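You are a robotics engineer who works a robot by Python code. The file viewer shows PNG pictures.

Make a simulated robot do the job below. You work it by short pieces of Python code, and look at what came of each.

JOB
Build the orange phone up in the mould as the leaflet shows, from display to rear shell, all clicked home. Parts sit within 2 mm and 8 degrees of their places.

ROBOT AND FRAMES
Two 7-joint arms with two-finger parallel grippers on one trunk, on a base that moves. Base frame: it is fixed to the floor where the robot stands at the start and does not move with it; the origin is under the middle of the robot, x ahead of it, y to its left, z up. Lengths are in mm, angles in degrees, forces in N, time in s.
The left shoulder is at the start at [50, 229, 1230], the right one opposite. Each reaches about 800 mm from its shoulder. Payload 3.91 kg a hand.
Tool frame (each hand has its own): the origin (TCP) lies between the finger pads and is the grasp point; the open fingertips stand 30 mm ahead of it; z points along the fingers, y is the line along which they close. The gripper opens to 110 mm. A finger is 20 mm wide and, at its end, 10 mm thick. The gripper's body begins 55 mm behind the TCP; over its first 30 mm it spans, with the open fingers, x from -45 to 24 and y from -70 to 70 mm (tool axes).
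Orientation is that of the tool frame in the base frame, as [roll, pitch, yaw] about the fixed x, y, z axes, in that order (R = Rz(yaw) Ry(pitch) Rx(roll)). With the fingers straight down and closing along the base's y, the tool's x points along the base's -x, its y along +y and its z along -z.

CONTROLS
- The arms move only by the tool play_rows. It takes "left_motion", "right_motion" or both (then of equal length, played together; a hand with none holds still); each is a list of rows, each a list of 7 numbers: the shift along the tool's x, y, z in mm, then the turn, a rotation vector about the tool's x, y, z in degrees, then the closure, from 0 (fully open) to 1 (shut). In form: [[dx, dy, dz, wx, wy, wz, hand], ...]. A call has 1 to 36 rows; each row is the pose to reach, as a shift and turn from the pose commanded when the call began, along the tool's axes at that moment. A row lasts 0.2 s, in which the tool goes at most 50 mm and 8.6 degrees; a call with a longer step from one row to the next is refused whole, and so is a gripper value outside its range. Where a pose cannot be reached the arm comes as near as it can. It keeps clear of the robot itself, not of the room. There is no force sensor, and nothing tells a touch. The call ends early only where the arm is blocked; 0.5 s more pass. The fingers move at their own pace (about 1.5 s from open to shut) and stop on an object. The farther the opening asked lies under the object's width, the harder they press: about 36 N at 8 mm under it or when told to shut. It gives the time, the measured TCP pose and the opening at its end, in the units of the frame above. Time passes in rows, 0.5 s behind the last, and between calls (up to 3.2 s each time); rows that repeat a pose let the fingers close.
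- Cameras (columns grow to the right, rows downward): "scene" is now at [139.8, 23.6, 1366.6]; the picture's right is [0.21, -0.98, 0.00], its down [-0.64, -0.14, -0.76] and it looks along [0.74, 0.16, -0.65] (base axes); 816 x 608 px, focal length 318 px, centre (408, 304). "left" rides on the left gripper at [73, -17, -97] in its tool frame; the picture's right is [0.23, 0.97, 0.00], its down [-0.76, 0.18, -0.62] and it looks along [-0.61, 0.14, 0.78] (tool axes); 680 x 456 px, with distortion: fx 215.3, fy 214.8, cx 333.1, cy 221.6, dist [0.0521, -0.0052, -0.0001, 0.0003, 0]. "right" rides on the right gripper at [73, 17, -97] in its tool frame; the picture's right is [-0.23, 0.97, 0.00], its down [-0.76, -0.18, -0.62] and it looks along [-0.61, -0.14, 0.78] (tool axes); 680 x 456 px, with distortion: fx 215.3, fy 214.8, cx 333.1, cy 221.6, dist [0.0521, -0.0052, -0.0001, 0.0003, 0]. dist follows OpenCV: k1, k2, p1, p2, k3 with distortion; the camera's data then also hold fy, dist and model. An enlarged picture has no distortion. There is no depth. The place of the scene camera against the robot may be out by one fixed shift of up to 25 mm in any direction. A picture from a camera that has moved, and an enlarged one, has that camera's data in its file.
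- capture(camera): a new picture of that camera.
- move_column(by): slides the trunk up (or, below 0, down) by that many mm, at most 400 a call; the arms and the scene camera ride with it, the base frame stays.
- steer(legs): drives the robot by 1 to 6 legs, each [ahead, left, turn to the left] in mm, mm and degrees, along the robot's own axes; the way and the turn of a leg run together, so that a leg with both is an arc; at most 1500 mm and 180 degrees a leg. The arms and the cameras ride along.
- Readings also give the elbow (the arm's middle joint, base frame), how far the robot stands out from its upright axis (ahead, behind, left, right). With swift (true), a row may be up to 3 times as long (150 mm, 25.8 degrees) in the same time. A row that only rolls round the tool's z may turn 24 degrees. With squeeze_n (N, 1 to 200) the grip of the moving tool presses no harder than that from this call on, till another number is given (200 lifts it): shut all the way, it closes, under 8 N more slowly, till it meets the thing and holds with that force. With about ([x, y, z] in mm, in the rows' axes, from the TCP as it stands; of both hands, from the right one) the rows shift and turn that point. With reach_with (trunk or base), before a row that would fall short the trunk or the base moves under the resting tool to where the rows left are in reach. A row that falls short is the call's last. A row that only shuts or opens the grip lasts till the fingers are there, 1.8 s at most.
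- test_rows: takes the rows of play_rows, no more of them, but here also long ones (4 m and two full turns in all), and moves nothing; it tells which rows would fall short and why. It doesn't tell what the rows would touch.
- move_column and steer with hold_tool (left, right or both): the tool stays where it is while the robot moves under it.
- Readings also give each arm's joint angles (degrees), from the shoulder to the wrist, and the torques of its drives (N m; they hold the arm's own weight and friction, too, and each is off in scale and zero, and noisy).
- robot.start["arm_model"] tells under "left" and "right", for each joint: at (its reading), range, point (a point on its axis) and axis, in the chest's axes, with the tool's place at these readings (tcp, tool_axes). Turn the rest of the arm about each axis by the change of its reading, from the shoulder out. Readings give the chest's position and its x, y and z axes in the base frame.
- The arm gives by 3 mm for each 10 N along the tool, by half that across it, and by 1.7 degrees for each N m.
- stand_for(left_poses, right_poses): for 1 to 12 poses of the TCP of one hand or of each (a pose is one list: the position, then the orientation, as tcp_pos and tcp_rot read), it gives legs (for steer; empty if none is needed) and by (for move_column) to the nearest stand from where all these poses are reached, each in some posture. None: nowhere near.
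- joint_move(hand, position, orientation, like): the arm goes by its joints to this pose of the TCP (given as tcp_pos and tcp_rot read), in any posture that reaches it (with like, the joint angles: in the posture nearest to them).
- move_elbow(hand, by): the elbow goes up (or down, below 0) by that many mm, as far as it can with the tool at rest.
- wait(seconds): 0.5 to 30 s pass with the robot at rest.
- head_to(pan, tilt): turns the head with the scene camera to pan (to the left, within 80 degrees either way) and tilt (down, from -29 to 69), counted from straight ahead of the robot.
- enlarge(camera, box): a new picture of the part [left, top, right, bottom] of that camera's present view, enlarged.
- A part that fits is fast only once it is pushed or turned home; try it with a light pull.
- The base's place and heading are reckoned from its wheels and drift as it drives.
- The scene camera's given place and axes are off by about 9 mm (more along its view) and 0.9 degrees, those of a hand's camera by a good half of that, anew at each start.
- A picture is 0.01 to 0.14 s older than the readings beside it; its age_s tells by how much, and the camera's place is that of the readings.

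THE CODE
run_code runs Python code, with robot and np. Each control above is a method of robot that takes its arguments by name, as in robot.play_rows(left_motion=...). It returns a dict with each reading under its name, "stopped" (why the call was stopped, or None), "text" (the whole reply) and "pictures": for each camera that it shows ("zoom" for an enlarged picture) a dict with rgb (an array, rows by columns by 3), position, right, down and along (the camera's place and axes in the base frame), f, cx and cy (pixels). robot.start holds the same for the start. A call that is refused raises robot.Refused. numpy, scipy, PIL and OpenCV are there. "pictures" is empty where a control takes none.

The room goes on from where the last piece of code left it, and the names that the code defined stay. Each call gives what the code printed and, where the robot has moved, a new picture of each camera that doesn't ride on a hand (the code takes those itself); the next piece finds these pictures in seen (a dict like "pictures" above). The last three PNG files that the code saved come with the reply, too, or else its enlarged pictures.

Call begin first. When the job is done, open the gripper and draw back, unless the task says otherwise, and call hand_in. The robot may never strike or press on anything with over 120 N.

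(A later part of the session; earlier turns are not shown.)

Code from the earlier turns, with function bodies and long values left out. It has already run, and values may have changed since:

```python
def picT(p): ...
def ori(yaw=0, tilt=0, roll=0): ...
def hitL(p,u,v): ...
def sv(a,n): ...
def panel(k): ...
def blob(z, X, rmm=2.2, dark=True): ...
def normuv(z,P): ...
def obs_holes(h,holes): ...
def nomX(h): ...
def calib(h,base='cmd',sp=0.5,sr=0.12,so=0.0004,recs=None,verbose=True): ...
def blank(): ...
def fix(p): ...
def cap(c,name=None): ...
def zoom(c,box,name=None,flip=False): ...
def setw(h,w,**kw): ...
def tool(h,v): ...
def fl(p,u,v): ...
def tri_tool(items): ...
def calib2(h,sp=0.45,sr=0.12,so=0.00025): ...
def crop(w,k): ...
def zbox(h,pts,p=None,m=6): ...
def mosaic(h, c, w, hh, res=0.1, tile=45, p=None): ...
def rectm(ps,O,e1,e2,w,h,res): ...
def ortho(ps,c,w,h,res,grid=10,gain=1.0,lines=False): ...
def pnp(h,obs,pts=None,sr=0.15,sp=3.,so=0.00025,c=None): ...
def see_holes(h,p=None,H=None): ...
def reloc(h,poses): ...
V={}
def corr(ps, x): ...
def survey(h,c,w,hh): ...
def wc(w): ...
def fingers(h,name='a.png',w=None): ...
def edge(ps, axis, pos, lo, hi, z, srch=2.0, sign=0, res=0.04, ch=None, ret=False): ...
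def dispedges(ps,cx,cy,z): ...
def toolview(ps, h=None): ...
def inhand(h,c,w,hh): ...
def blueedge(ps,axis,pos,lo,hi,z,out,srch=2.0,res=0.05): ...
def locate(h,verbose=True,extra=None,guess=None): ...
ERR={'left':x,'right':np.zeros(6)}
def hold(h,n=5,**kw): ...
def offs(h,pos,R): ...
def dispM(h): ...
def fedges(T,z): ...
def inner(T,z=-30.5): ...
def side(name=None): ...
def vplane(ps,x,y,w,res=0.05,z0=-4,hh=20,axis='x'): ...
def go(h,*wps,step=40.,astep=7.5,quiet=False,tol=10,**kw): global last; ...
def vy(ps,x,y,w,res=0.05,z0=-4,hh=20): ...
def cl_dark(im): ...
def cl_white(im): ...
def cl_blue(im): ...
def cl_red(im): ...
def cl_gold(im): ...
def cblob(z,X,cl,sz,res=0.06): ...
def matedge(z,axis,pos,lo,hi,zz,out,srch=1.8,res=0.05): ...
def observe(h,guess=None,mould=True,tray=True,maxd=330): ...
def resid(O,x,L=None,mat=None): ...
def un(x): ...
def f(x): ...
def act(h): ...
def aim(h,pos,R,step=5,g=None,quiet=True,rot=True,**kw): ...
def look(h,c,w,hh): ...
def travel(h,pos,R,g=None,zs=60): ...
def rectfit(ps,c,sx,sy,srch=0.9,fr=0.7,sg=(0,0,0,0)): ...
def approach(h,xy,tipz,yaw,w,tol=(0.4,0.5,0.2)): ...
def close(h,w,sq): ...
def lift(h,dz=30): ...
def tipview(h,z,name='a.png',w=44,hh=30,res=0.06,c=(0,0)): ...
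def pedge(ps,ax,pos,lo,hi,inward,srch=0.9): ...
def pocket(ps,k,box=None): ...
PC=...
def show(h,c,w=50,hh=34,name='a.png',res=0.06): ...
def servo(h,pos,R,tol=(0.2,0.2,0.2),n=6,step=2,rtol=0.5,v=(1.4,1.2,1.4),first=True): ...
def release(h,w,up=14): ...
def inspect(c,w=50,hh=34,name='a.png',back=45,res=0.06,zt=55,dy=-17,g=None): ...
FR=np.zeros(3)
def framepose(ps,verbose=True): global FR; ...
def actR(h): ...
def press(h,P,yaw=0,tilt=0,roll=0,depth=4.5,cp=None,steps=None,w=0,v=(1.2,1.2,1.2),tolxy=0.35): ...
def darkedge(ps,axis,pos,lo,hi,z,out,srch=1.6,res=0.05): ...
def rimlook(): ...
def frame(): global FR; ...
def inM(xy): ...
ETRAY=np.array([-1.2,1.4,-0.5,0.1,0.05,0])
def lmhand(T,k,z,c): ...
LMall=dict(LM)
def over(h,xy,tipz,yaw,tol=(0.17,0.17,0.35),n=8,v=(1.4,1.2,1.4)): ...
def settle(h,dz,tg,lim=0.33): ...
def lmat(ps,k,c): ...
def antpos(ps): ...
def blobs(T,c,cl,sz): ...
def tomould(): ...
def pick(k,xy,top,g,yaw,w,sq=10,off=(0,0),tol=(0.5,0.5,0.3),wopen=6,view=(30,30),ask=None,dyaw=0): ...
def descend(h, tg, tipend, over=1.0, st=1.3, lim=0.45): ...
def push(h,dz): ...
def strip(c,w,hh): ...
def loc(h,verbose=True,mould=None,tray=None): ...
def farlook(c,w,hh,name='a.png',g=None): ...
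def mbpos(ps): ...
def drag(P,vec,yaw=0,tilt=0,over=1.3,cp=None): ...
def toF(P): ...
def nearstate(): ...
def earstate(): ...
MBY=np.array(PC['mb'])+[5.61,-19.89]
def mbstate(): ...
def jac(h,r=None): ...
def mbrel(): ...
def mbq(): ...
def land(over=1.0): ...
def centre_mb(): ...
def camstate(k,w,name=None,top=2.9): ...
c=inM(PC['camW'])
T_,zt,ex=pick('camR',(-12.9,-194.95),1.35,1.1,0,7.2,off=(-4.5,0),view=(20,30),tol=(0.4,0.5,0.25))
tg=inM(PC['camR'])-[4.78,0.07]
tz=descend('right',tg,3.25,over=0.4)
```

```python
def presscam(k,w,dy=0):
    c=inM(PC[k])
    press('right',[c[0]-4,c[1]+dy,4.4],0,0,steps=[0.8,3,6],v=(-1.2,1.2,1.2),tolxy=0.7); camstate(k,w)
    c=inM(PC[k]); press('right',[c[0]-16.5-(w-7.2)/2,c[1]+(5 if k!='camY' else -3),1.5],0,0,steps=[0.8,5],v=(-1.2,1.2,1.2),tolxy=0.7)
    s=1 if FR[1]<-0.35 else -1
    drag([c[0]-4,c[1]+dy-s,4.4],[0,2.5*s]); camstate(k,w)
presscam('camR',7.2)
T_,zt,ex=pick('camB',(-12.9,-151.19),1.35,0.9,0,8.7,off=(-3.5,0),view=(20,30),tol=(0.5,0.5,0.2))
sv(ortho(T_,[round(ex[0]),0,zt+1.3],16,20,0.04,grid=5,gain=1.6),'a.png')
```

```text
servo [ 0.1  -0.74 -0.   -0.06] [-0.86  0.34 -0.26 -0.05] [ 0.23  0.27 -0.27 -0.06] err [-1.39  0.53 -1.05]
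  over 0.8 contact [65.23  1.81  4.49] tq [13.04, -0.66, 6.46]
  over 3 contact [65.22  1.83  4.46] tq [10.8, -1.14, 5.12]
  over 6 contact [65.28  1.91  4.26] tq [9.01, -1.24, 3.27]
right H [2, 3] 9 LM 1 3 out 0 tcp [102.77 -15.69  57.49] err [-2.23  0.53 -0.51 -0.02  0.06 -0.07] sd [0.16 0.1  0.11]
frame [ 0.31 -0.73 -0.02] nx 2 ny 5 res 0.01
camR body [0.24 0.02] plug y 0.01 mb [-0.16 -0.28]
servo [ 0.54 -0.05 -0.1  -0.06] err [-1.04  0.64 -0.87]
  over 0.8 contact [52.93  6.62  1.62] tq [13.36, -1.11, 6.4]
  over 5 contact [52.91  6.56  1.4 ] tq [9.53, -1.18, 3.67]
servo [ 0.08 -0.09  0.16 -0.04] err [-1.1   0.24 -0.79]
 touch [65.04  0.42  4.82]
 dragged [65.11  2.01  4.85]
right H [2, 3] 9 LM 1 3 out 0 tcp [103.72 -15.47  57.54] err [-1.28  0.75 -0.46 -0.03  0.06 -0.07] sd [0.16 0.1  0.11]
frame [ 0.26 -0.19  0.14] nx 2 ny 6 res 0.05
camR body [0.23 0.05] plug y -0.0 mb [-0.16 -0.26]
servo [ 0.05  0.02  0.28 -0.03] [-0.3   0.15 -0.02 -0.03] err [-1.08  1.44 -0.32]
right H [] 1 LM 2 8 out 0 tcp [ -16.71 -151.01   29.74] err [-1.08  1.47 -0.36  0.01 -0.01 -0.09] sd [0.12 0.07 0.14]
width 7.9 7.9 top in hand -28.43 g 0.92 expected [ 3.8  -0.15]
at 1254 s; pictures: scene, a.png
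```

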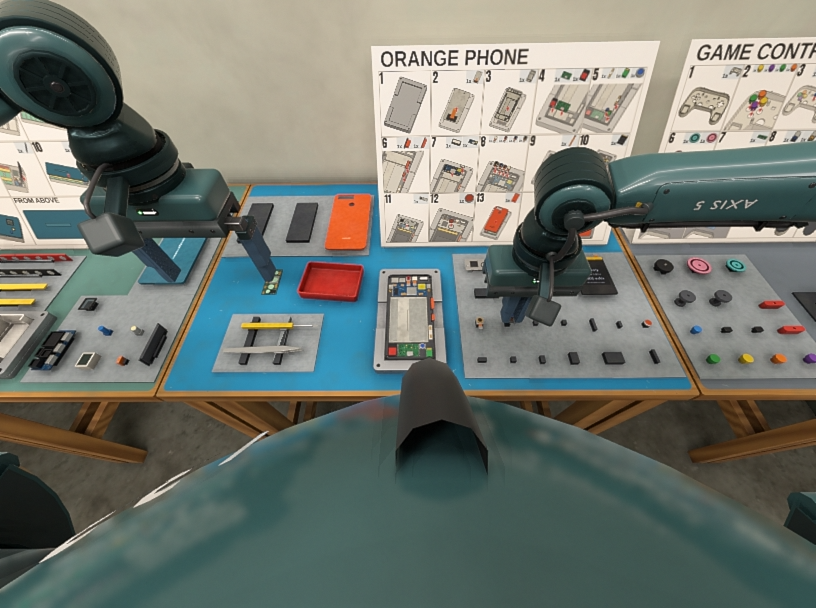

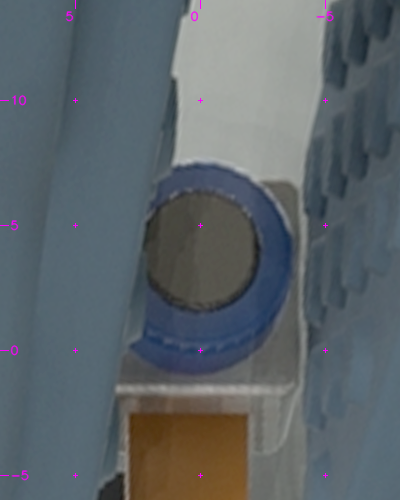

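```python
tomould(); tg=inM(PC['camB'])-[3.92,0.07]; print(tg)
d=over('right',tg,6.0,0,tol=(0.13,0.15,0.6),v=(-1.4,1.2,1.4),n=10); loc('right')
ok=True
for i in range(3):
    tz=act('right')[2]-29.35
    if tz<5.35: break
    ok=settle('right',min(tz-5.05,0.6),tg,lim=0.22)
if ok and np.all(abs(act('right')[:2]-tg)<0.22):
    release('right',12.6); setw('right',0); camstate('camB',8.7,'a.png')
else: blank()
```

```text
frame [ 0.28 -0.19  0.14] nx 1 ny 6 res 0.03
[64.98 12.68]
servo [-1.07 -0.63  0.07 -0.05] [-0.06  0.39  0.08 -0.04] [-0.04  0.32  0.06 -0.04] [-0.17  0.02  0.12 -0.05] [ 0.23 -0.19 -0.19 -0.05] [ 0.39  0.   -0.2  -0.05] [-0.02 -0.11  0.12 -0.04] err [-0.9   0.26 -0.48]
right H [2, 3] 6 LM 2 4 out 0 tcp [64.96 12.57 35.48] err [-0.9   0.26 -0.47  0.03 -0.03 -0.08] sd [0.14 0.06 0.11]
settled off [ 0.04 -0.24] tip z 5.069772443487267 err [-0.84  0.13 -0.93]
at 1271 s; pictures: scene, n.png
```

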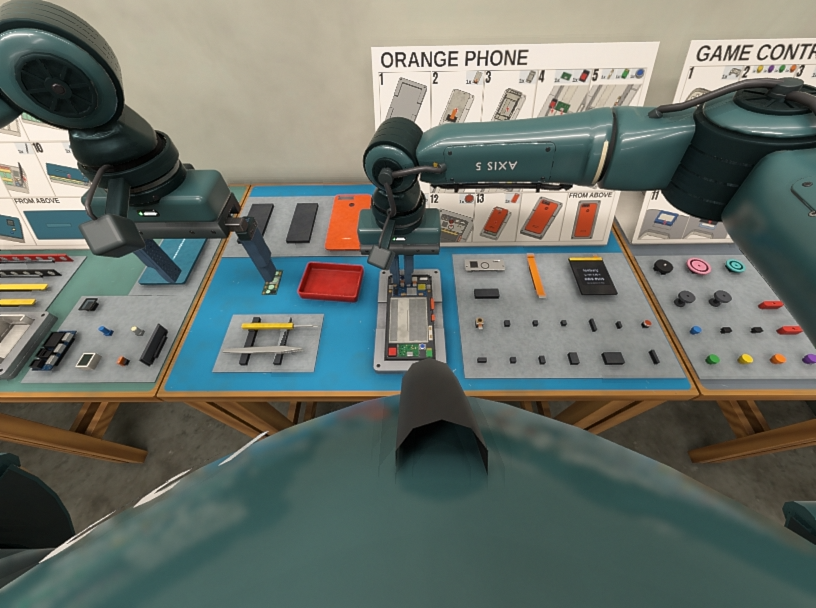

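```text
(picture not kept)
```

```python
release('right',12.6); setw('right',0); camstate('camB',8.7,'a.png')
```

```text
opened 12.9
right H [2, 3] 9 LM 1 3 out 0 tcp [103.8  -10.66  57.83] err [-1.2  -0.03 -0.17 -0.02  0.04 -0.07] sd [0.16 0.1  0.12]
frame [ 0.27 -0.18  0.13] nx 2 ny 6 res 0.02
camB body [ 0.09 -0.1 ] plug y -0.06 mb [-0.16 -0.22]
at 1279 s; pictures: scene, a.png
```

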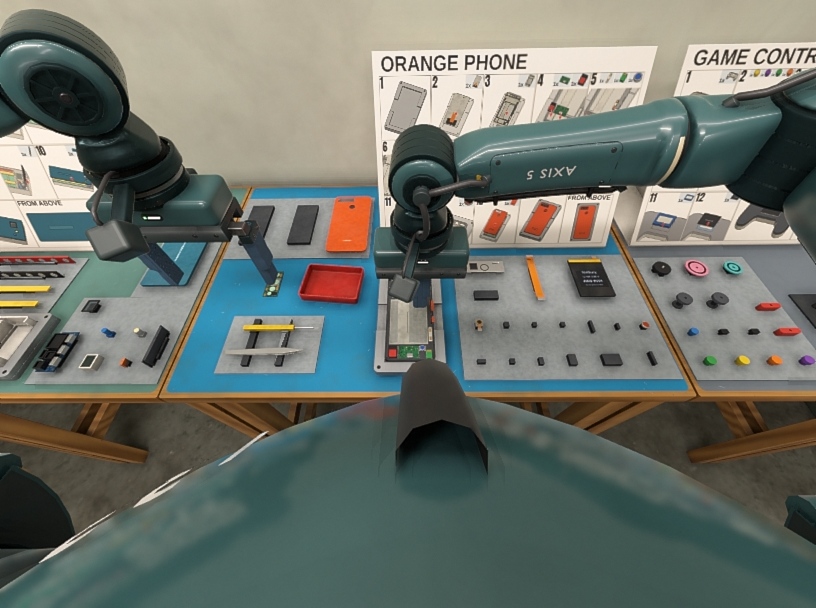

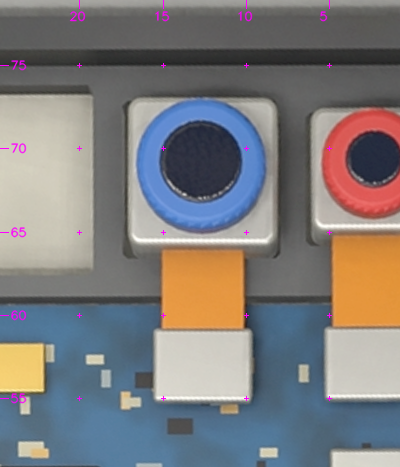

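```python
presscam('camB',8.7,dy=5)
T_,zt,ex=pick('camY',(-12.9,-107.42),1.35,0.95,0,10.7,off=(-2.5,0),view=(20,30),tol=(0.5,0.5,0.2))
sv(ortho(T_,[round(ex[0]),0,zt+1.3],16,20,0.04,grid=5,gain=1.6),'a.png')
```

```text
servo [ 0.08  0.01  0.23 -0.08] err [-0.7   0.16 -0.31]
  over 0.8 contact [65.06 17.64  4.59] tq [12.73, -0.99, 6.19]
  over 3 contact [65.13 17.76  4.44] tq [11.63, -1.34, 4.99]
  over 6 contact [65.15 17.85  4.24] tq [9.44, -1.12, 2.93]
right H [2, 3] 9 LM 1 3 out 0 tcp [104.17 -10.95  57.02] err [-0.83 -0.32 -0.98 -0.03  0.06 -0.08] sd [0.16 0.1  0.12]
frame [-0.38 -0.11  0.06] nx 2 ny 6 res 0.01
camB body [0.21 0.07] plug y 0.13 mb [-0.16 -0.23]
servo [-0.71 -0.28  0.64 -0.09] [ 0.4   0.07 -0.36 -0.08] err [-0.56 -0.05 -0.37]
  over 0.8 contact [51.44 17.64  1.57] tq [12.87, -0.84, 6.39]
  over 5 contact [51.39 17.62  1.45] tq [10.03, -1.09, 4.14]
servo [ 0.66  0.39 -0.1  -0.09] [ 0.16  0.07 -0.33 -0.09] err [-0.68 -0.01 -0.69]
 touch [64.39 18.84  4.7 ]
 dragged [64.46 17.96  4.69]
right H [2, 3] 9 LM 1 3 out 0 tcp [104.17 -11.14  57.6 ] err [-0.83 -0.51 -0.4  -0.02  0.04 -0.07] sd [0.16 0.1  0.12]
frame [-0.38 -0.64 -0.12] nx 2 ny 5 res 0.02
camB body [0.23 0.06] plug y 0.13 mb [-0.16 -0.24]
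servo [ 0.62  0.19 -0.78 -0.07] [-0.27 -0.14 -0.04 -0.04] err [-0.75  1.27 -0.99]
right H [1, 3] 3 LM 1 6 out 0 tcp [ -15.64 -107.58   29.7 ] err [-0.72  1.25 -1.01  0.03  0.01 -0.13] sd [0.08 0.08 0.12]
width 10.3 10.3 top in hand -28.36 g 0.99 expected [2.77 0.14]
at 1330 s; pictures: scene, a.png
```

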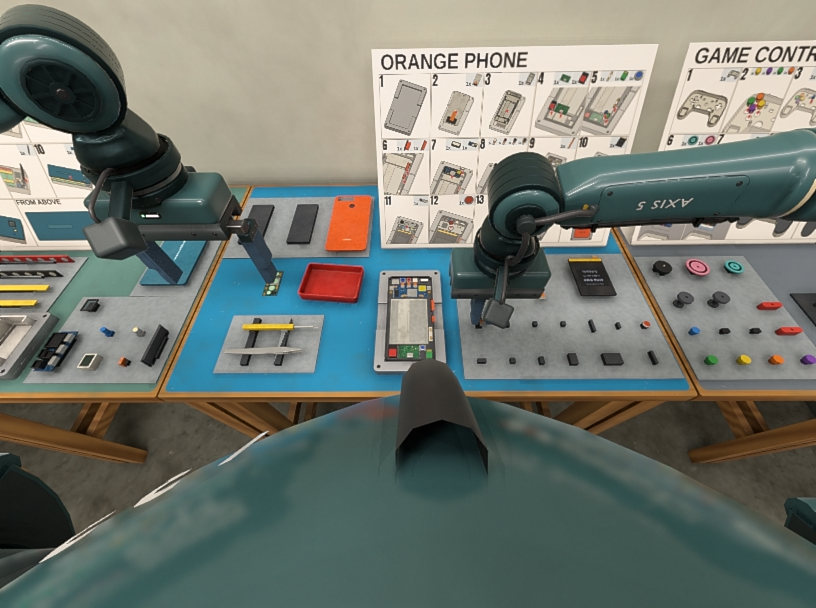

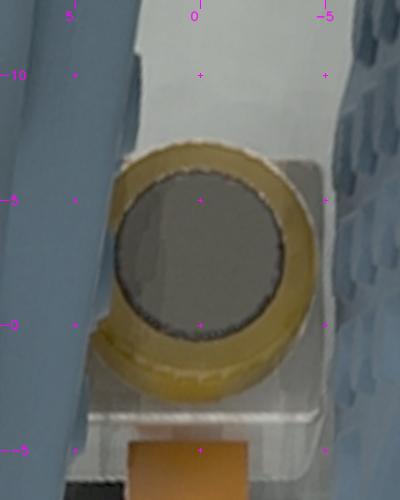

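```python
tomould(); tg=inM(PC['camY'])-[2.8-0.08,0.06-0.05]; print(tg)
d=over('right',tg,5.9,0,tol=(0.15,0.15,0.6),v=(-1.4,1.2,1.4),n=10); loc('right')
ok=True
for i in range(3):
    tz=act('right')[2]-29.35
    if tz<5.35: break
    ok=settle('right',min(tz-5.05,0.6),tg,lim=0.27)
if ok and np.all(abs(act('right')[:2]-tg)<0.27):
    release('right',14.6); setw('right',0); camstate('camY',10.7,'a.png')
else: blank()
```

```text
frame [-0.37 -0.64 -0.1 ] nx 1 ny 5 res 0.02
[65.61 24.44]
servo [ 0.24 -0.54 -0.36 -0.12] [-0.15  0.39 -0.27 -0.11] [ 0.35  0.02 -0.18 -0.13] [ 0.08 -0.42  0.14 -0.12] [-0.43 -0.17  0.46 -0.1 ] [ 0.63  0.09 -0.51 -0.11] [ 0.07 -0.17  0.21 -0.12] [-0.41  0.03 -0.5  -0.11] [-0.41  0.04  0.57 -0.12] [ 0.17 -0.08 -0.46 -0.15] err [-0.93 -0.02 -1.07]
right H [2] 8 LM 1 4 out 0 tcp [65.78 24.36 34.78] err [-0.92 -0.02 -1.08 -0.08  0.09 -0.22] sd [0.23 0.07 0.16]
settled off [0.13 0.11] tip z 5.673384068926936 err [-0.97  0.17 -0.46]
settled off [0.11 0.06] tip z 4.756101605585279 err [-0.99  0.12 -0.78]
opened 14.2
right H [2, 3] 9 LM 1 3 out 0 tcp [103.57  -4.89  57.7 ] err [-1.43 -0.11 -0.3  -0.03  0.1  -0.08] sd [0.17 0.1  0.13]
frame [-0.37 -0.65 -0.11] nx 2 ny 5 res 0.03
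camY body [-0.02  0.05] plug y 0.01 mb [-0.17 -0.23]
at 1360 s; pictures: scene, a.png
```

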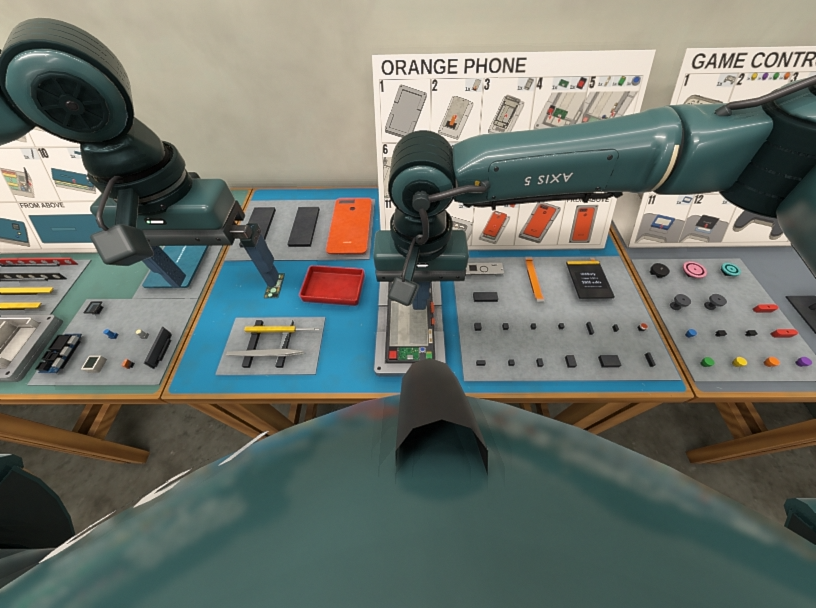

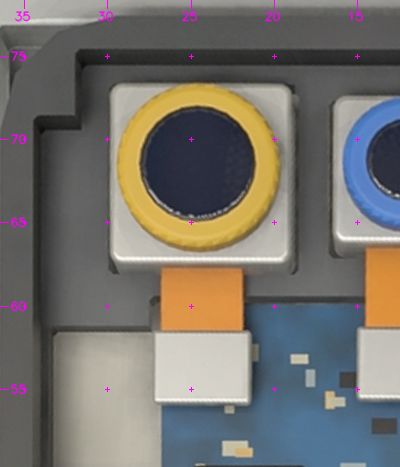

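```python
c=inM(PC['camY'])
press('right',[c[0]-4,c[1]+4,4.5],0,0,steps=[0.8,3,6],v=(-1.2,1.2,1.2),tolxy=0.7); camstate('camY',10.7)
c=inM(PC['camY']); press('right',[c[0]-17.5,c[1]-7,1.5],0,0,steps=[0.8,6],v=(-1.2,-1.2,1.2),tolxy=0.6)
s=1 if FR[1]<-0.35 else -1
drag([c[0]-4,c[1]+4.5-s,4.6],[0,2.5*s]); camstate('camY',10.7)
ps=farlook([55,0,1.5],76,52,'b.png')
ERR['right']=ETRAY.copy(); travel('right',[95,-235,60],ori(0),0.); hold('right'); loc('right')
V['n5']=look('right',[80,-260,-1],140,110); print(V['n5'][0]['position'])
sv(ortho(V['n5'],[80,-270,-0.6],150,116,0.12,grid=10),'a.png')
```

```text
servo [-0.26 -0.29 -0.46 -0.12] err [-0.74  0.19 -0.95]
  over 0.8 contact [64.24 28.06  4.51] tq [13.27, -0.96, 6.39]
  over 3 contact [64.19 28.12  4.45] tq [11.19, -0.87, 4.99]
  over 6 contact [64.21 28.18  4.47] tq [9.46, -0.98, 3.37]
right H [2, 3] 9 LM 1 3 out 0 tcp [104.56  -3.85  57.4 ] err [-0.44  0.93 -0.6  -0.03  0.09 -0.07] sd [0.16 0.1  0.13]
frame [-0.41 -0.6  -0.09] nx 2 ny 6 res 0.03
camY body [0.22 0.05] plug y -0.03 mb [-0.16 -0.24]
servo [ 0.2  -0.51  0.02 -0.11] err [-0.88  0.24 -0.97]
  over 0.8 contact [50.89 17.    1.74] tq [12.84, -0.59, 6.7]
  over 6 contact [50.86 17.03  1.35] tq [9.64, -1.07, 3.89]
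servo [-0.4   0.09  0.18 -0.13] err [-1.1   0.11 -0.94]
 touch [63.93 28.07  4.73]
 dragged [63.83 28.88  4.81]
right H [2, 3] 9 LM 1 3 out 0 tcp [104.23  -5.01  56.85] err [-0.77 -0.26 -1.15 -0.01  0.06 -0.06] sd [0.16 0.1  0.13]
frame [-0.31 -0.13  0.08] nx 2 ny 6 res 0.03
camY body [0.2  0.09] plug y 0.05 mb [-0.18 -0.21]
right H [2, 3] 9 LM 1 3 out 0 tcp [103.67 -16.17  57.05] err [-1.33  0.83 -0.95 -0.01  0.05 -0.06] sd [0.16 0.1  0.11]
right H [] 0 LM 2 4 out 0 tcp [  93.42 -233.51   59.69] err [-1.58  1.49 -0.31  0.2   0.03 -0.12] sd [0.31 0.44 0.16]
[  18.02 -217.06  152.26]
at 1402 s; pictures: scene, b.png, a.png
```

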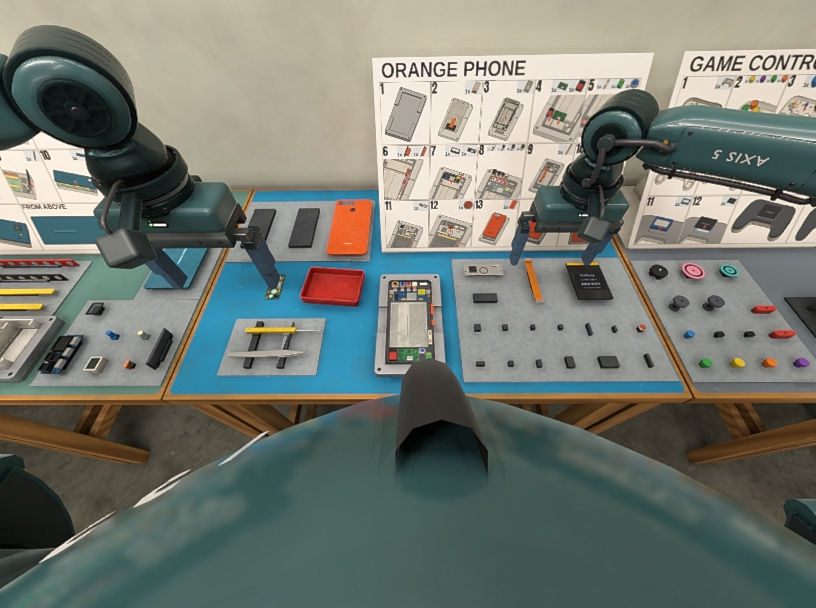

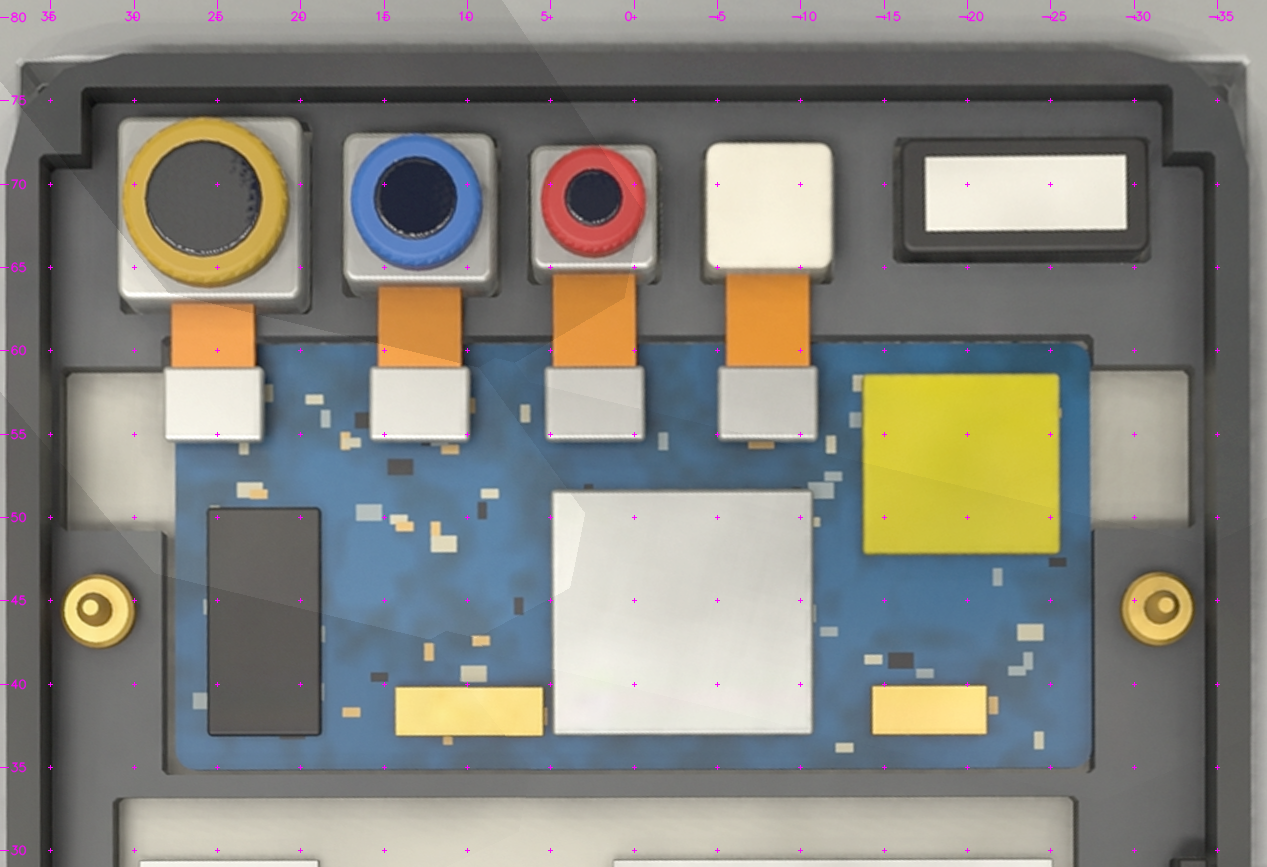

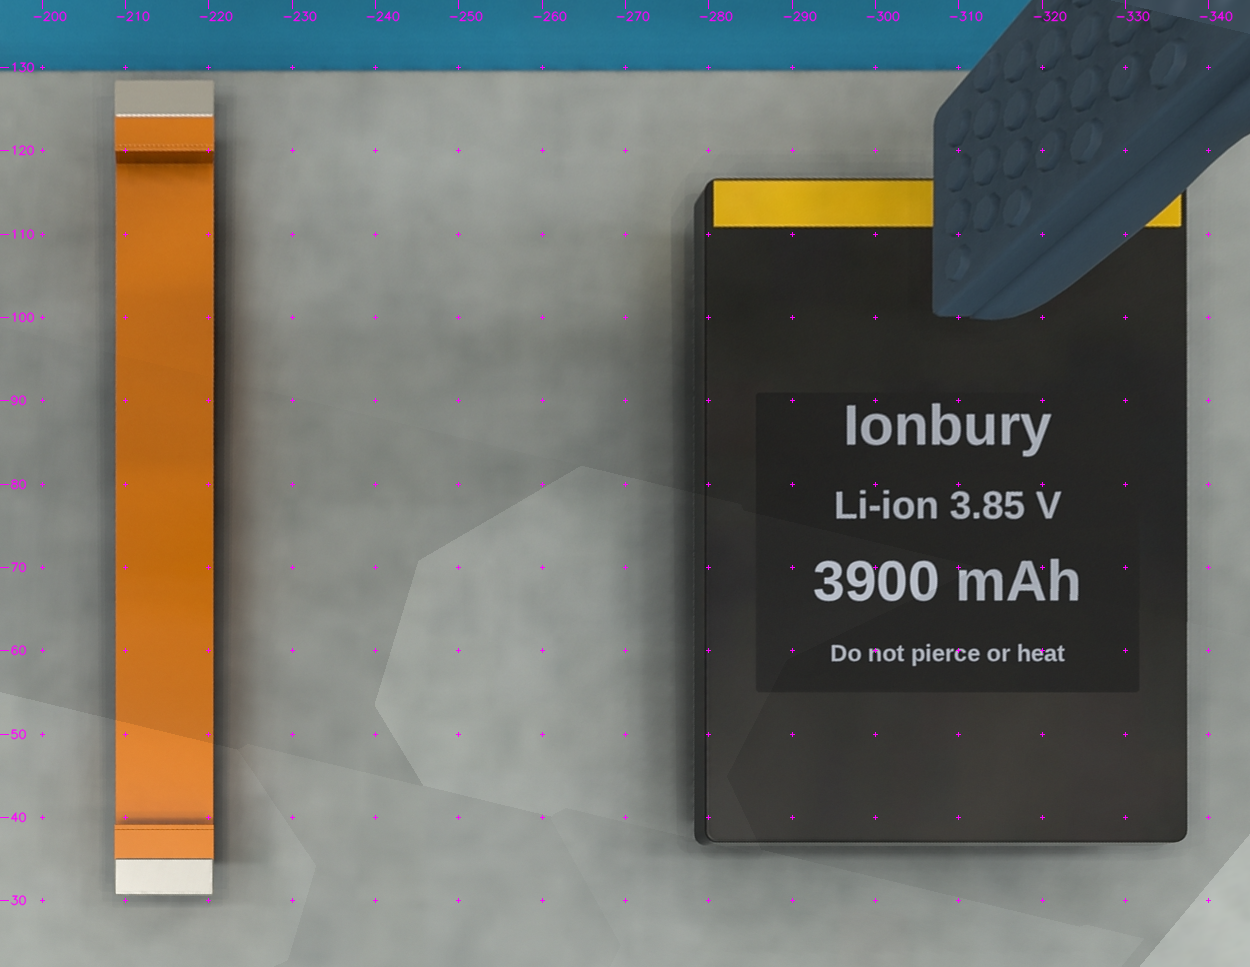

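```python
T_,zt,ex=pick('flex',(79.5,-214.6),-2.8,1.2,0,11.8,sq=8,view=(30,110),tol=(0.6,0.5,0.25))
sv(np.hstack([ortho(T_,[-40,0,zt+2.4],20,26,0.05,grid=5,gain=1.3),ortho(T_,[-10,0,zt],20,26,0.05,grid=5,gain=1.3),ortho(T_,[40,0,zt+2.4],20,26,0.05,grid=5,gain=1.3)]),'a.png')
print([edge(T_,'y',-5.9,a,a+8,zt,1) for a in (-36,-24,-10,20,30)],[edge(T_,'y',5.9,a,a+8,zt,1) for a in (-36,-24)],edge(T_,'x',ex[0]-48.7,-4,4,zt+2.4,1.5),edge(T_,'x',ex[0]-44.5,-4,4,zt+2.4,1.5),edge(T_,'x',ex[0]+44.6,-5,-3,zt+2.4,1.5))
```

```text
servo [0.58 0.19 0.69 0.18] [-0.2   0.4   0.39  0.18] [ 0.16 -0.35 -0.41  0.21] [-0.01 -0.03  0.1   0.19] err [-2.14  0.92  0.19]
right H [] 0 LM 1 2 out 0 tcp [  79.55 -214.55   25.39] err [-2.09  1.    0.13  0.06  0.05  0.14] sd [0.73 0.68 0.97]
width 11.3 11.3 top in hand -28.25 g 1.1 expected [0.01 0.03]
[np.float64(-5.833107873061262), np.float64(-5.859764929339186), np.float64(-5.883836874984909), np.float64(-5.925265950607746), np.float64(-5.955979579426928)] [np.float64(6.1620864027188516), np.float64(6.156310759262932)] -48.91215141813539 -44.73138924435691 44.89453053671382
at 1420 s; pictures: scene, a.png
```

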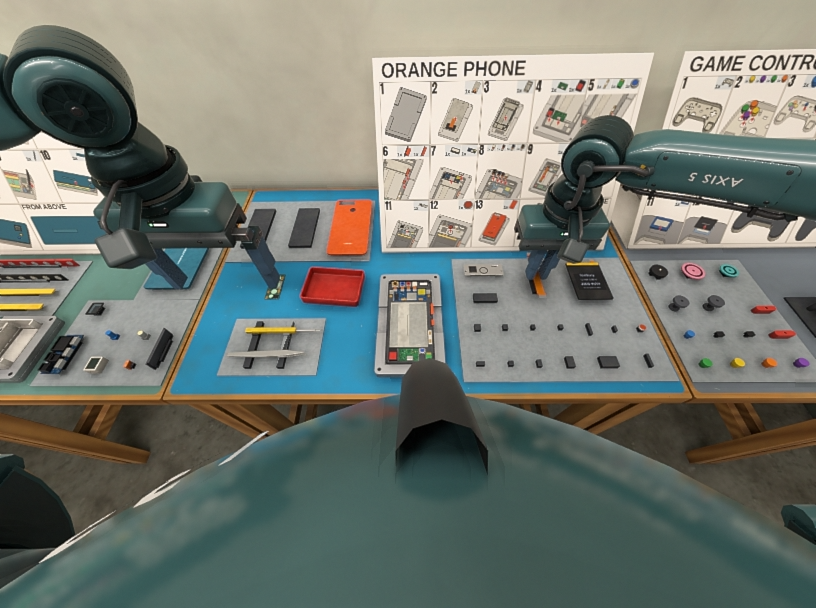

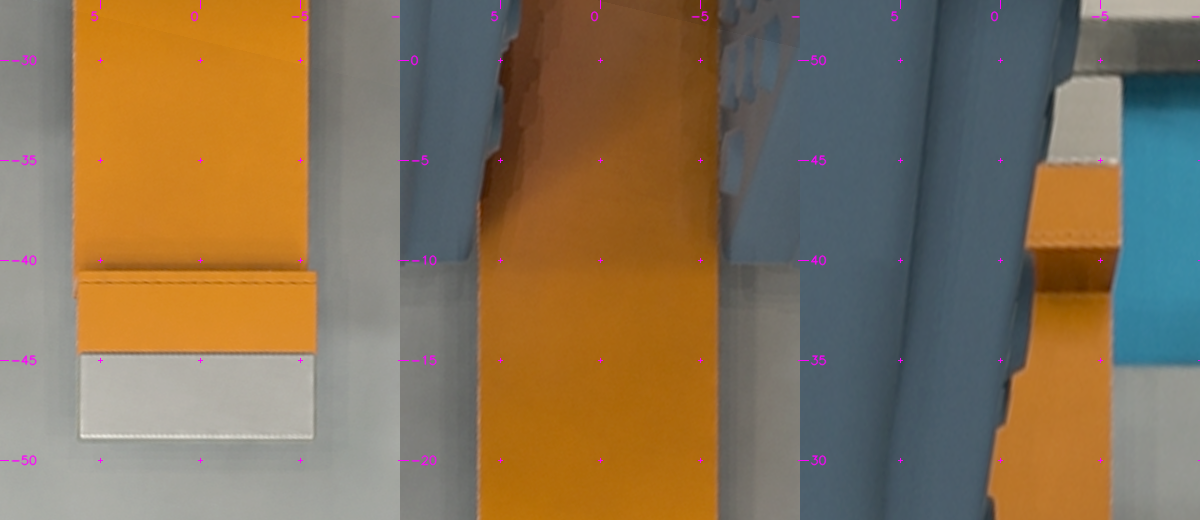

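```python
PC['flex']=(-7.85,10.37)
tomould(); tg=inM(PC['flex'])-[-0.05,0.1]; print(tg)
over('right',tg,2.0,0.1+FR[2],tol=(0.18,0.25,0.6)); loc('right')
tz=descend('right',tg,-1.1,over=0.3)
ps=look('right',[-8,10,1],30,110)
sv(np.hstack([ortho(ps,[-50,10,1.7],22,26,0.05,grid=5,gain=1.3),ortho(ps,[35,5,1.7],22,26,0.05,grid=5,gain=1.3)]),'a.png')
```

```text
frame [-0.28 -0.11  0.1 ] nx 1 ny 6 res 0.03
[-8.09 10.15]
servo [ 0.18  0.28  0.46 -0.08] [-0.18  0.36  0.11 -0.06] [-0.11 -0.11  0.14 -0.06] err [-0.27  0.16 -0.31]
right H [0, 1, 3] 12 LM 0 0 out 0 tcp [-8.2  10.05 31.48] err [-0.27  0.17 -0.31  0.11  0.   -0.11] sd [0.05 0.1  0.06]
  off [-0.14 -0.2 ] tip 0.99 lag 0.15
  off [-0.15 -0.2 ] tip -0.71 lag -0.25
  off [-0.16 -0.2 ] tip -0.76 lag 0.64
at 1433 s; pictures: scene, a.png
```

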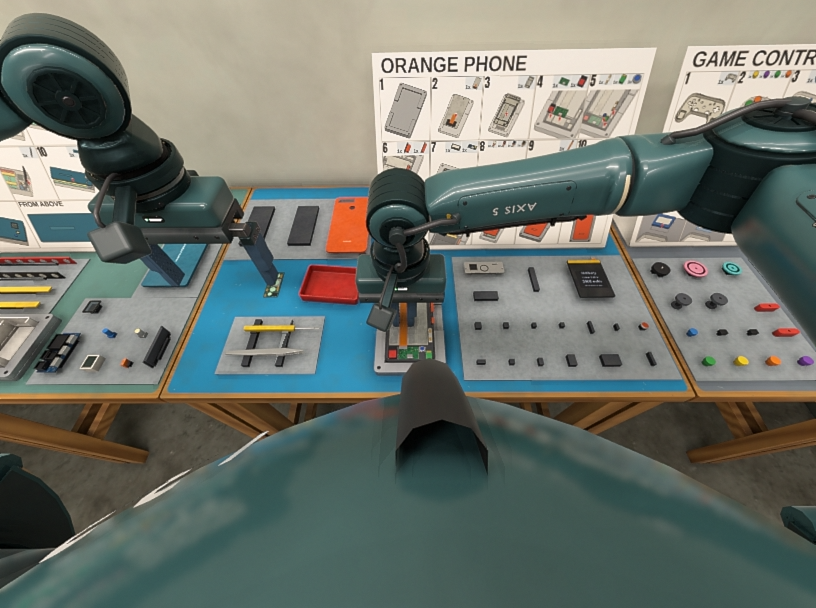

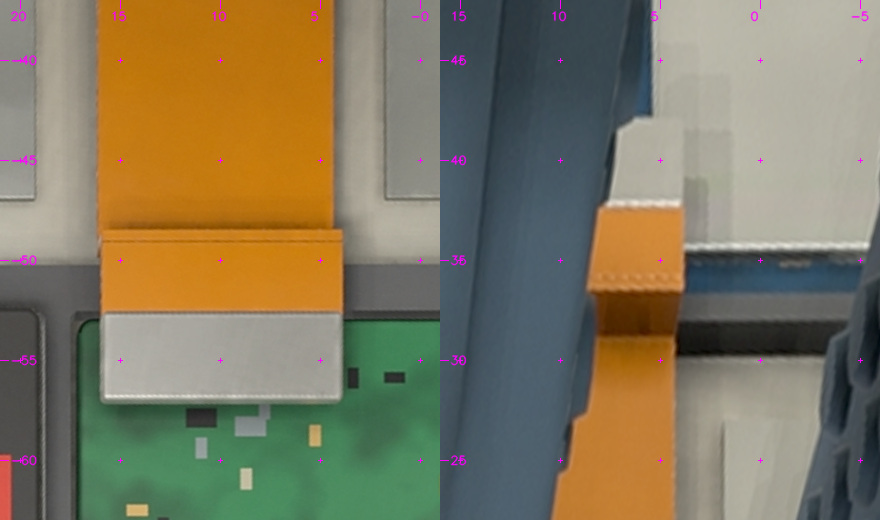

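```python
release('right',16); setw('right',0)
def flexstate(name=None):
    travel('right',[-5,-2,60],ori(0),0.,zs=60); hold('right',3); loc('right',verbose=False); ps=look('right',[-8,10,1],30,110); c=inM(PC['flex'])
    yy=[(edge(ps,'y',c[1]+5.9,a,a+8,-1.1,2.2,-1,ch=[1,0,-1])+edge(ps,'y',c[1]-5.9,a,a+8,-1.1,2.2,1,ch=[1,0,-1]))/2 for a in (-44,20)]
    xn=edge(ps,'x',c[0]-44.6,c[1]-4,c[1]+4,1.4,1.5,1,ch=[1,0,-1]); xf=edge(ps,'x',c[0]+44.6,c[1]-4,c[1]+4,1.4,1.5,-1,ch=[1,0,-1])
    b=blobs(look('right',[54,-19,0.25],24,22),[*inM(MBY),0.25],cl_gold,(10.8,11.9))
    if name: sv(np.hstack([ortho(ps,[-50,10,1.4],26,26,0.05,grid=5,gain=1.3),ortho(ps,[35,10,1.4],26,26,0.05,grid=5,gain=1.3)]),name)
    frame(); print('flex y',toF([-40,yy[0]])[1].round(2),toF([24,yy[1]])[1].round(2),'x',toF([xn,10])[0].round(2),toF([xf,10])[0].round(2),'mb',toF(b[0])-MBY if b else None)
flexstate('a.png')
```

```text
opened 16.1
frame [-0.32 -0.74 -0.03] nx 4 ny 6 res 0.04
flex y 10.55 10.39 x -52.56 36.46 mb [-0.25 -0.28]
at 1441 s; pictures: scene, a.png
```

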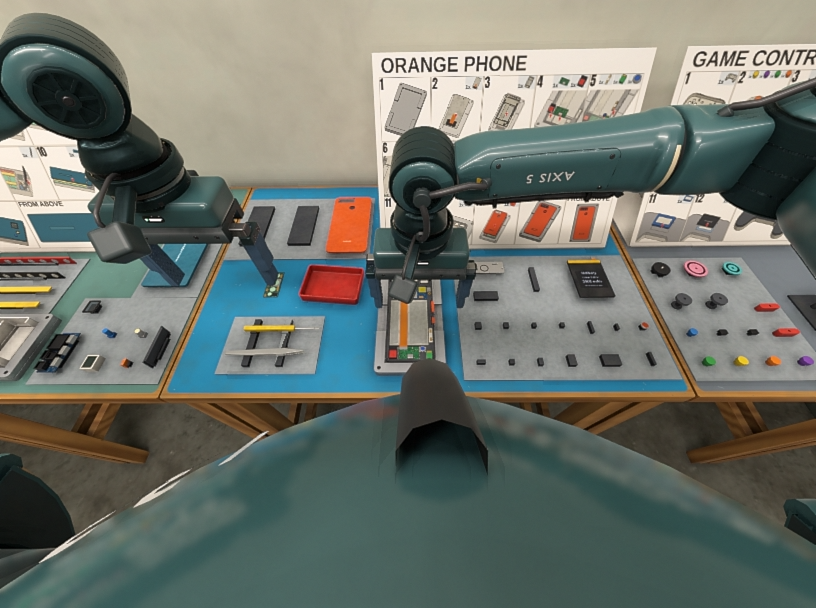

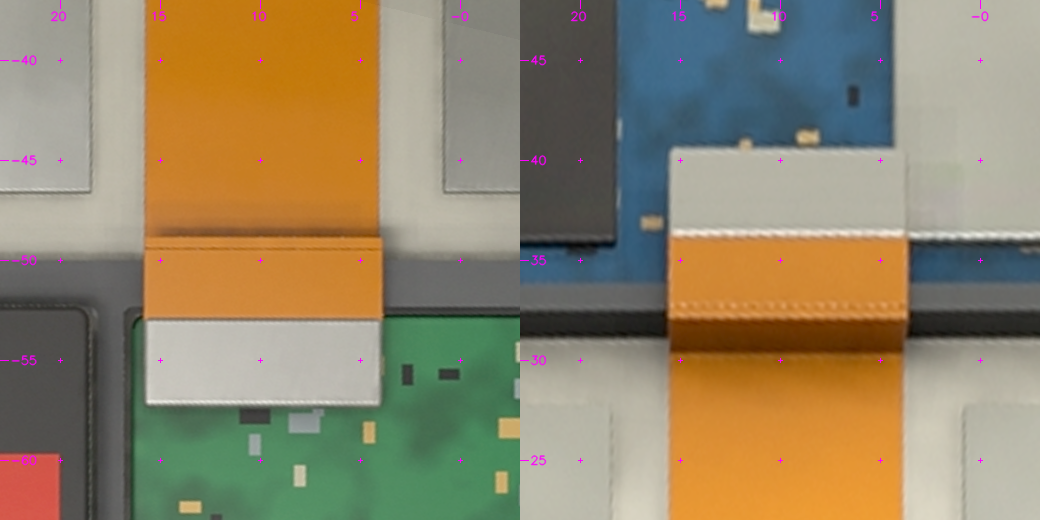

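```python
press('right',[-53,6.0,1.45],0,0,steps=[0.8,3,6],tolxy=0.6); flexstate()
press('right',[37,10,1.45],0,0,steps=[0.8,3,6],tolxy=0.7); flexstate()
drag([37,8.5,1.5],[0,3]); flexstate()
drag([-53,6.5,1.5],[0,-3]); flexstate('a.png')
```

```text
servo [ 0.7  -0.7  -0.13  0.04] [-0.34  0.35 -0.11  0.05] err [-0.35  0.57 -1.15]
  over 0.8 contact [-53.15   6.29   1.57] tq [11.24, -0.85, 6.45]
  over 3 contact [-53.14   6.29   1.33] tq [9.78, -1.05, 4.75]
  over 6 contact [-53.13   6.3    1.24] tq [7.88, -1.04, 2.78]
frame [-0.39 -0.68 -0.05] nx 4 ny 7 res 0.02
flex y 10.39 10.23 x -52.43 36.62 mb [-0.28 -0.25]
servo [ 0.79  1.13 -0.19 -0.11] [ 0.36 -0.11  0.03 -0.12] err [-0.75  0.57  0.05]
  over 0.8 contact [37.57  9.76  1.62] tq [12.49, -1.02, 6.63]
  over 3 contact [37.63  9.8   1.27] tq [10.91, -1.18, 5.23]
  over 6 contact [37.65  9.8   1.2 ] tq [8.94, -1.16, 3.19]
frame [-0.4  -0.67 -0.04] nx 4 ny 6 res 0.02
flex y 10.4 10.24 x -52.44 36.62 mb [-0.29 -0.23]
servo [ 1.35 -1.07  0.43 -0.16] [ 0.2   0.35  0.79 -0.16] [-0.35  0.03 -0.62 -0.15] err [-0.94  0.52  0.08]
 touch [36.83  8.54  1.34]
 dragged [37.03 10.58  1.41]
frame [-0.26 -0.   -0.  ] nx 4 ny 8 res 0.02
flex y 10.43 10.25 x -52.41 36.66 mb [-0.29 -0.23]
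servo [ 0.13  0.11 -0.54  0.05] [0.13 0.11 0.11 0.05] err [-0.5   0.77  0.08]
 touch [-52.63   6.59   1.5 ]
 dragged [-52.69   4.57   1.43]
frame [-0.3  -0.65  0.04] nx 4 ny 6 res 0.03
flex y 10.37 10.23 x -52.43 36.61 mb [-0.27 -0.25]
at 1523 s; pictures: scene, a.png
```

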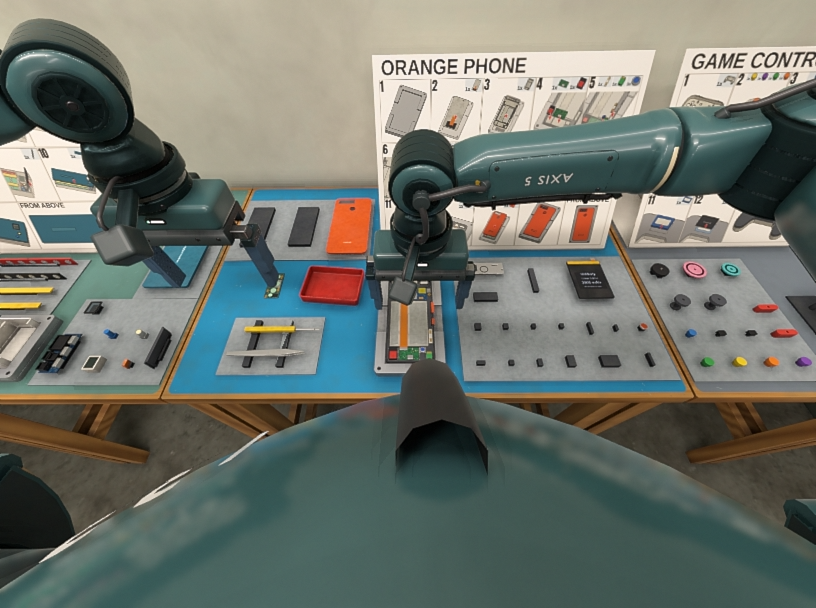

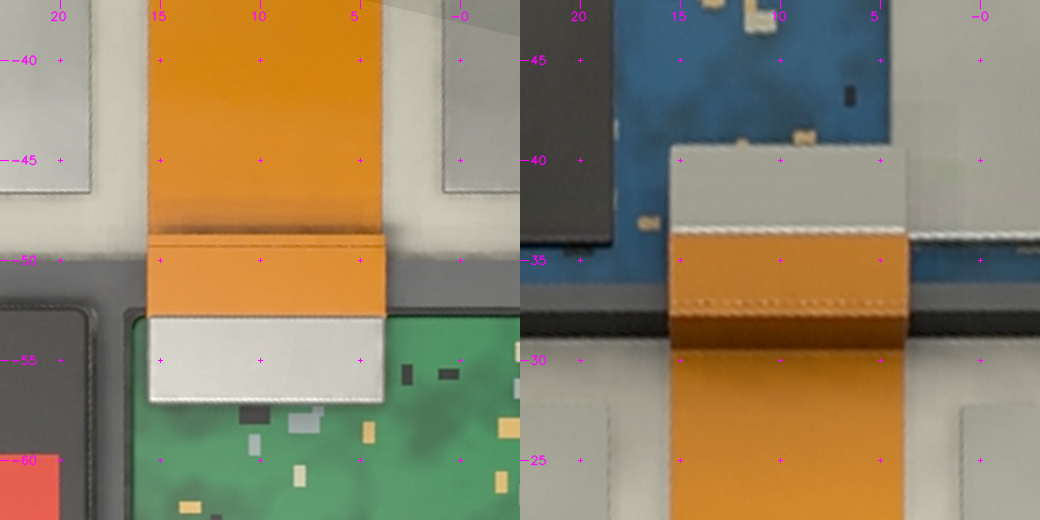

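```python
ERR['right']=ETRAY.copy()
travel('right',[60,-200,65],ori(-45),wc(86),zs=65)
T_,zt,ex=pick('bat',(76.4,-307.9),0.4,1.9,-90,79.2,sq=18,off=(0,-3.2),view=(100,80),tol=(0.7,0.7,0.35),wopen=7)
sv(ortho(T_,[ex[0],0,zt],100,76,0.1,grid=10,gain=1.5),'a.png')
print([edge(T_,'x',ex[0]+28.65,a,a+15,zt,1.5,1) for a in (-35,10)],[edge(T_,'y',-39.6,a,a+8,zt,1.5,-1) for a in (-28,-20,14)],[edge(T_,'y',39.6,a,a+8,zt,1.5) for a in (-28,-20)])
```

```text
servo [ 0.13  0.   -0.18  0.14] err [-0.18 -0.    0.26]
right H [] 0 LM 0 3 out 0 tcp [  76.54 -311.1    27.66] err [-0.17 -0.    0.25  0.06  0.02  0.24] sd [1.28 1.5  0.97]
width 79.1 79.1 top in hand -27.27 g 2.08 expected [-3.2  -0.13]
[np.float64(26.28989322077257), np.float64(26.241583836424347)] [np.float64(-39.49183443365711), np.float64(-39.51756764466113), np.float64(-39.63721842195871)] [np.float64(39.411812750035935), np.float64(39.39391443281502)]
at 1536 s; pictures: scene, a.png
```

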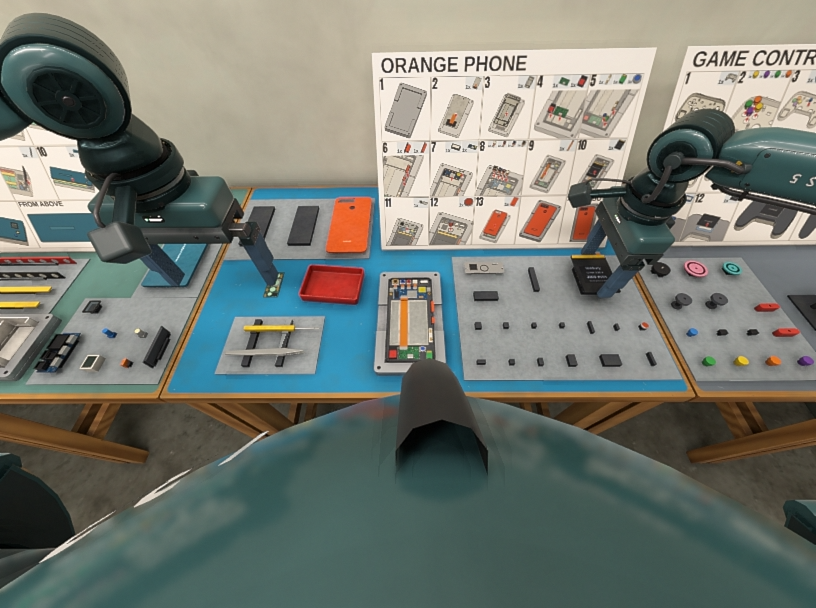

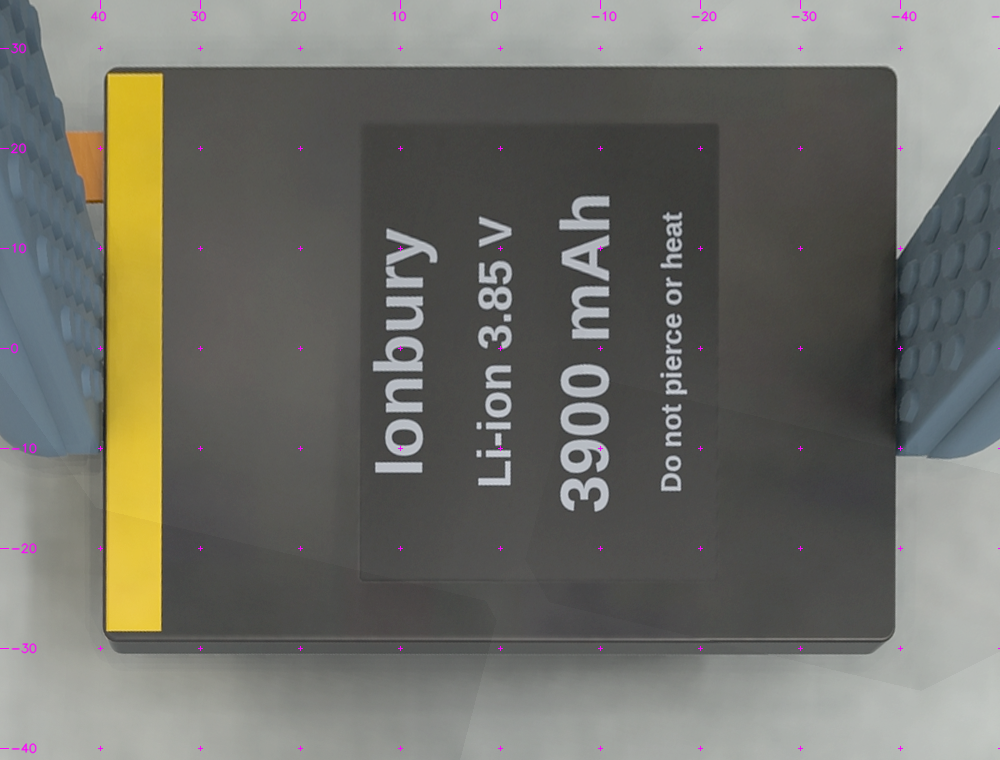

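```python
tomould(); tg=inM(PC['bat'])-[0.08,0.1]; print(tg)
over('right',tg,3.7,-90+0.2+FR[2],tol=(0.25,0.15,0.6)); loc('right'); print(offs('right',np.r_[tg,0],ori(-89.8+FR[2]))[1])
tz=descend('right',tg,1.4,over=0.7)
ps=show('right',[-8,2,act('right')[2]-27.7],76,104,res=0.11)
```

```text
frame [-0.31 -0.65  0.06] nx 4 ny 3 res 0.02
[-8.3   1.62]
servo [0.12 0.06 0.21 0.09] err [-0.46  0.84  0.22]
right H [0, 2, 3] 8 LM 0 0 out 0 tcp [-8.18  1.69 33.26] err [-0.47  0.84  0.22 -0.04 -0.02  0.15] sd [0.11 0.07 0.04]
[-0.04 -0.02  0.09]
  off [0.19 0.04] tip 2.57 lag -0.04
  off [0.27 0.07] tip 1.84 lag 0.53
  off [0.25 0.07] tip 1.78 lag 1.08
at 1550 s; pictures: scene, a.png
```

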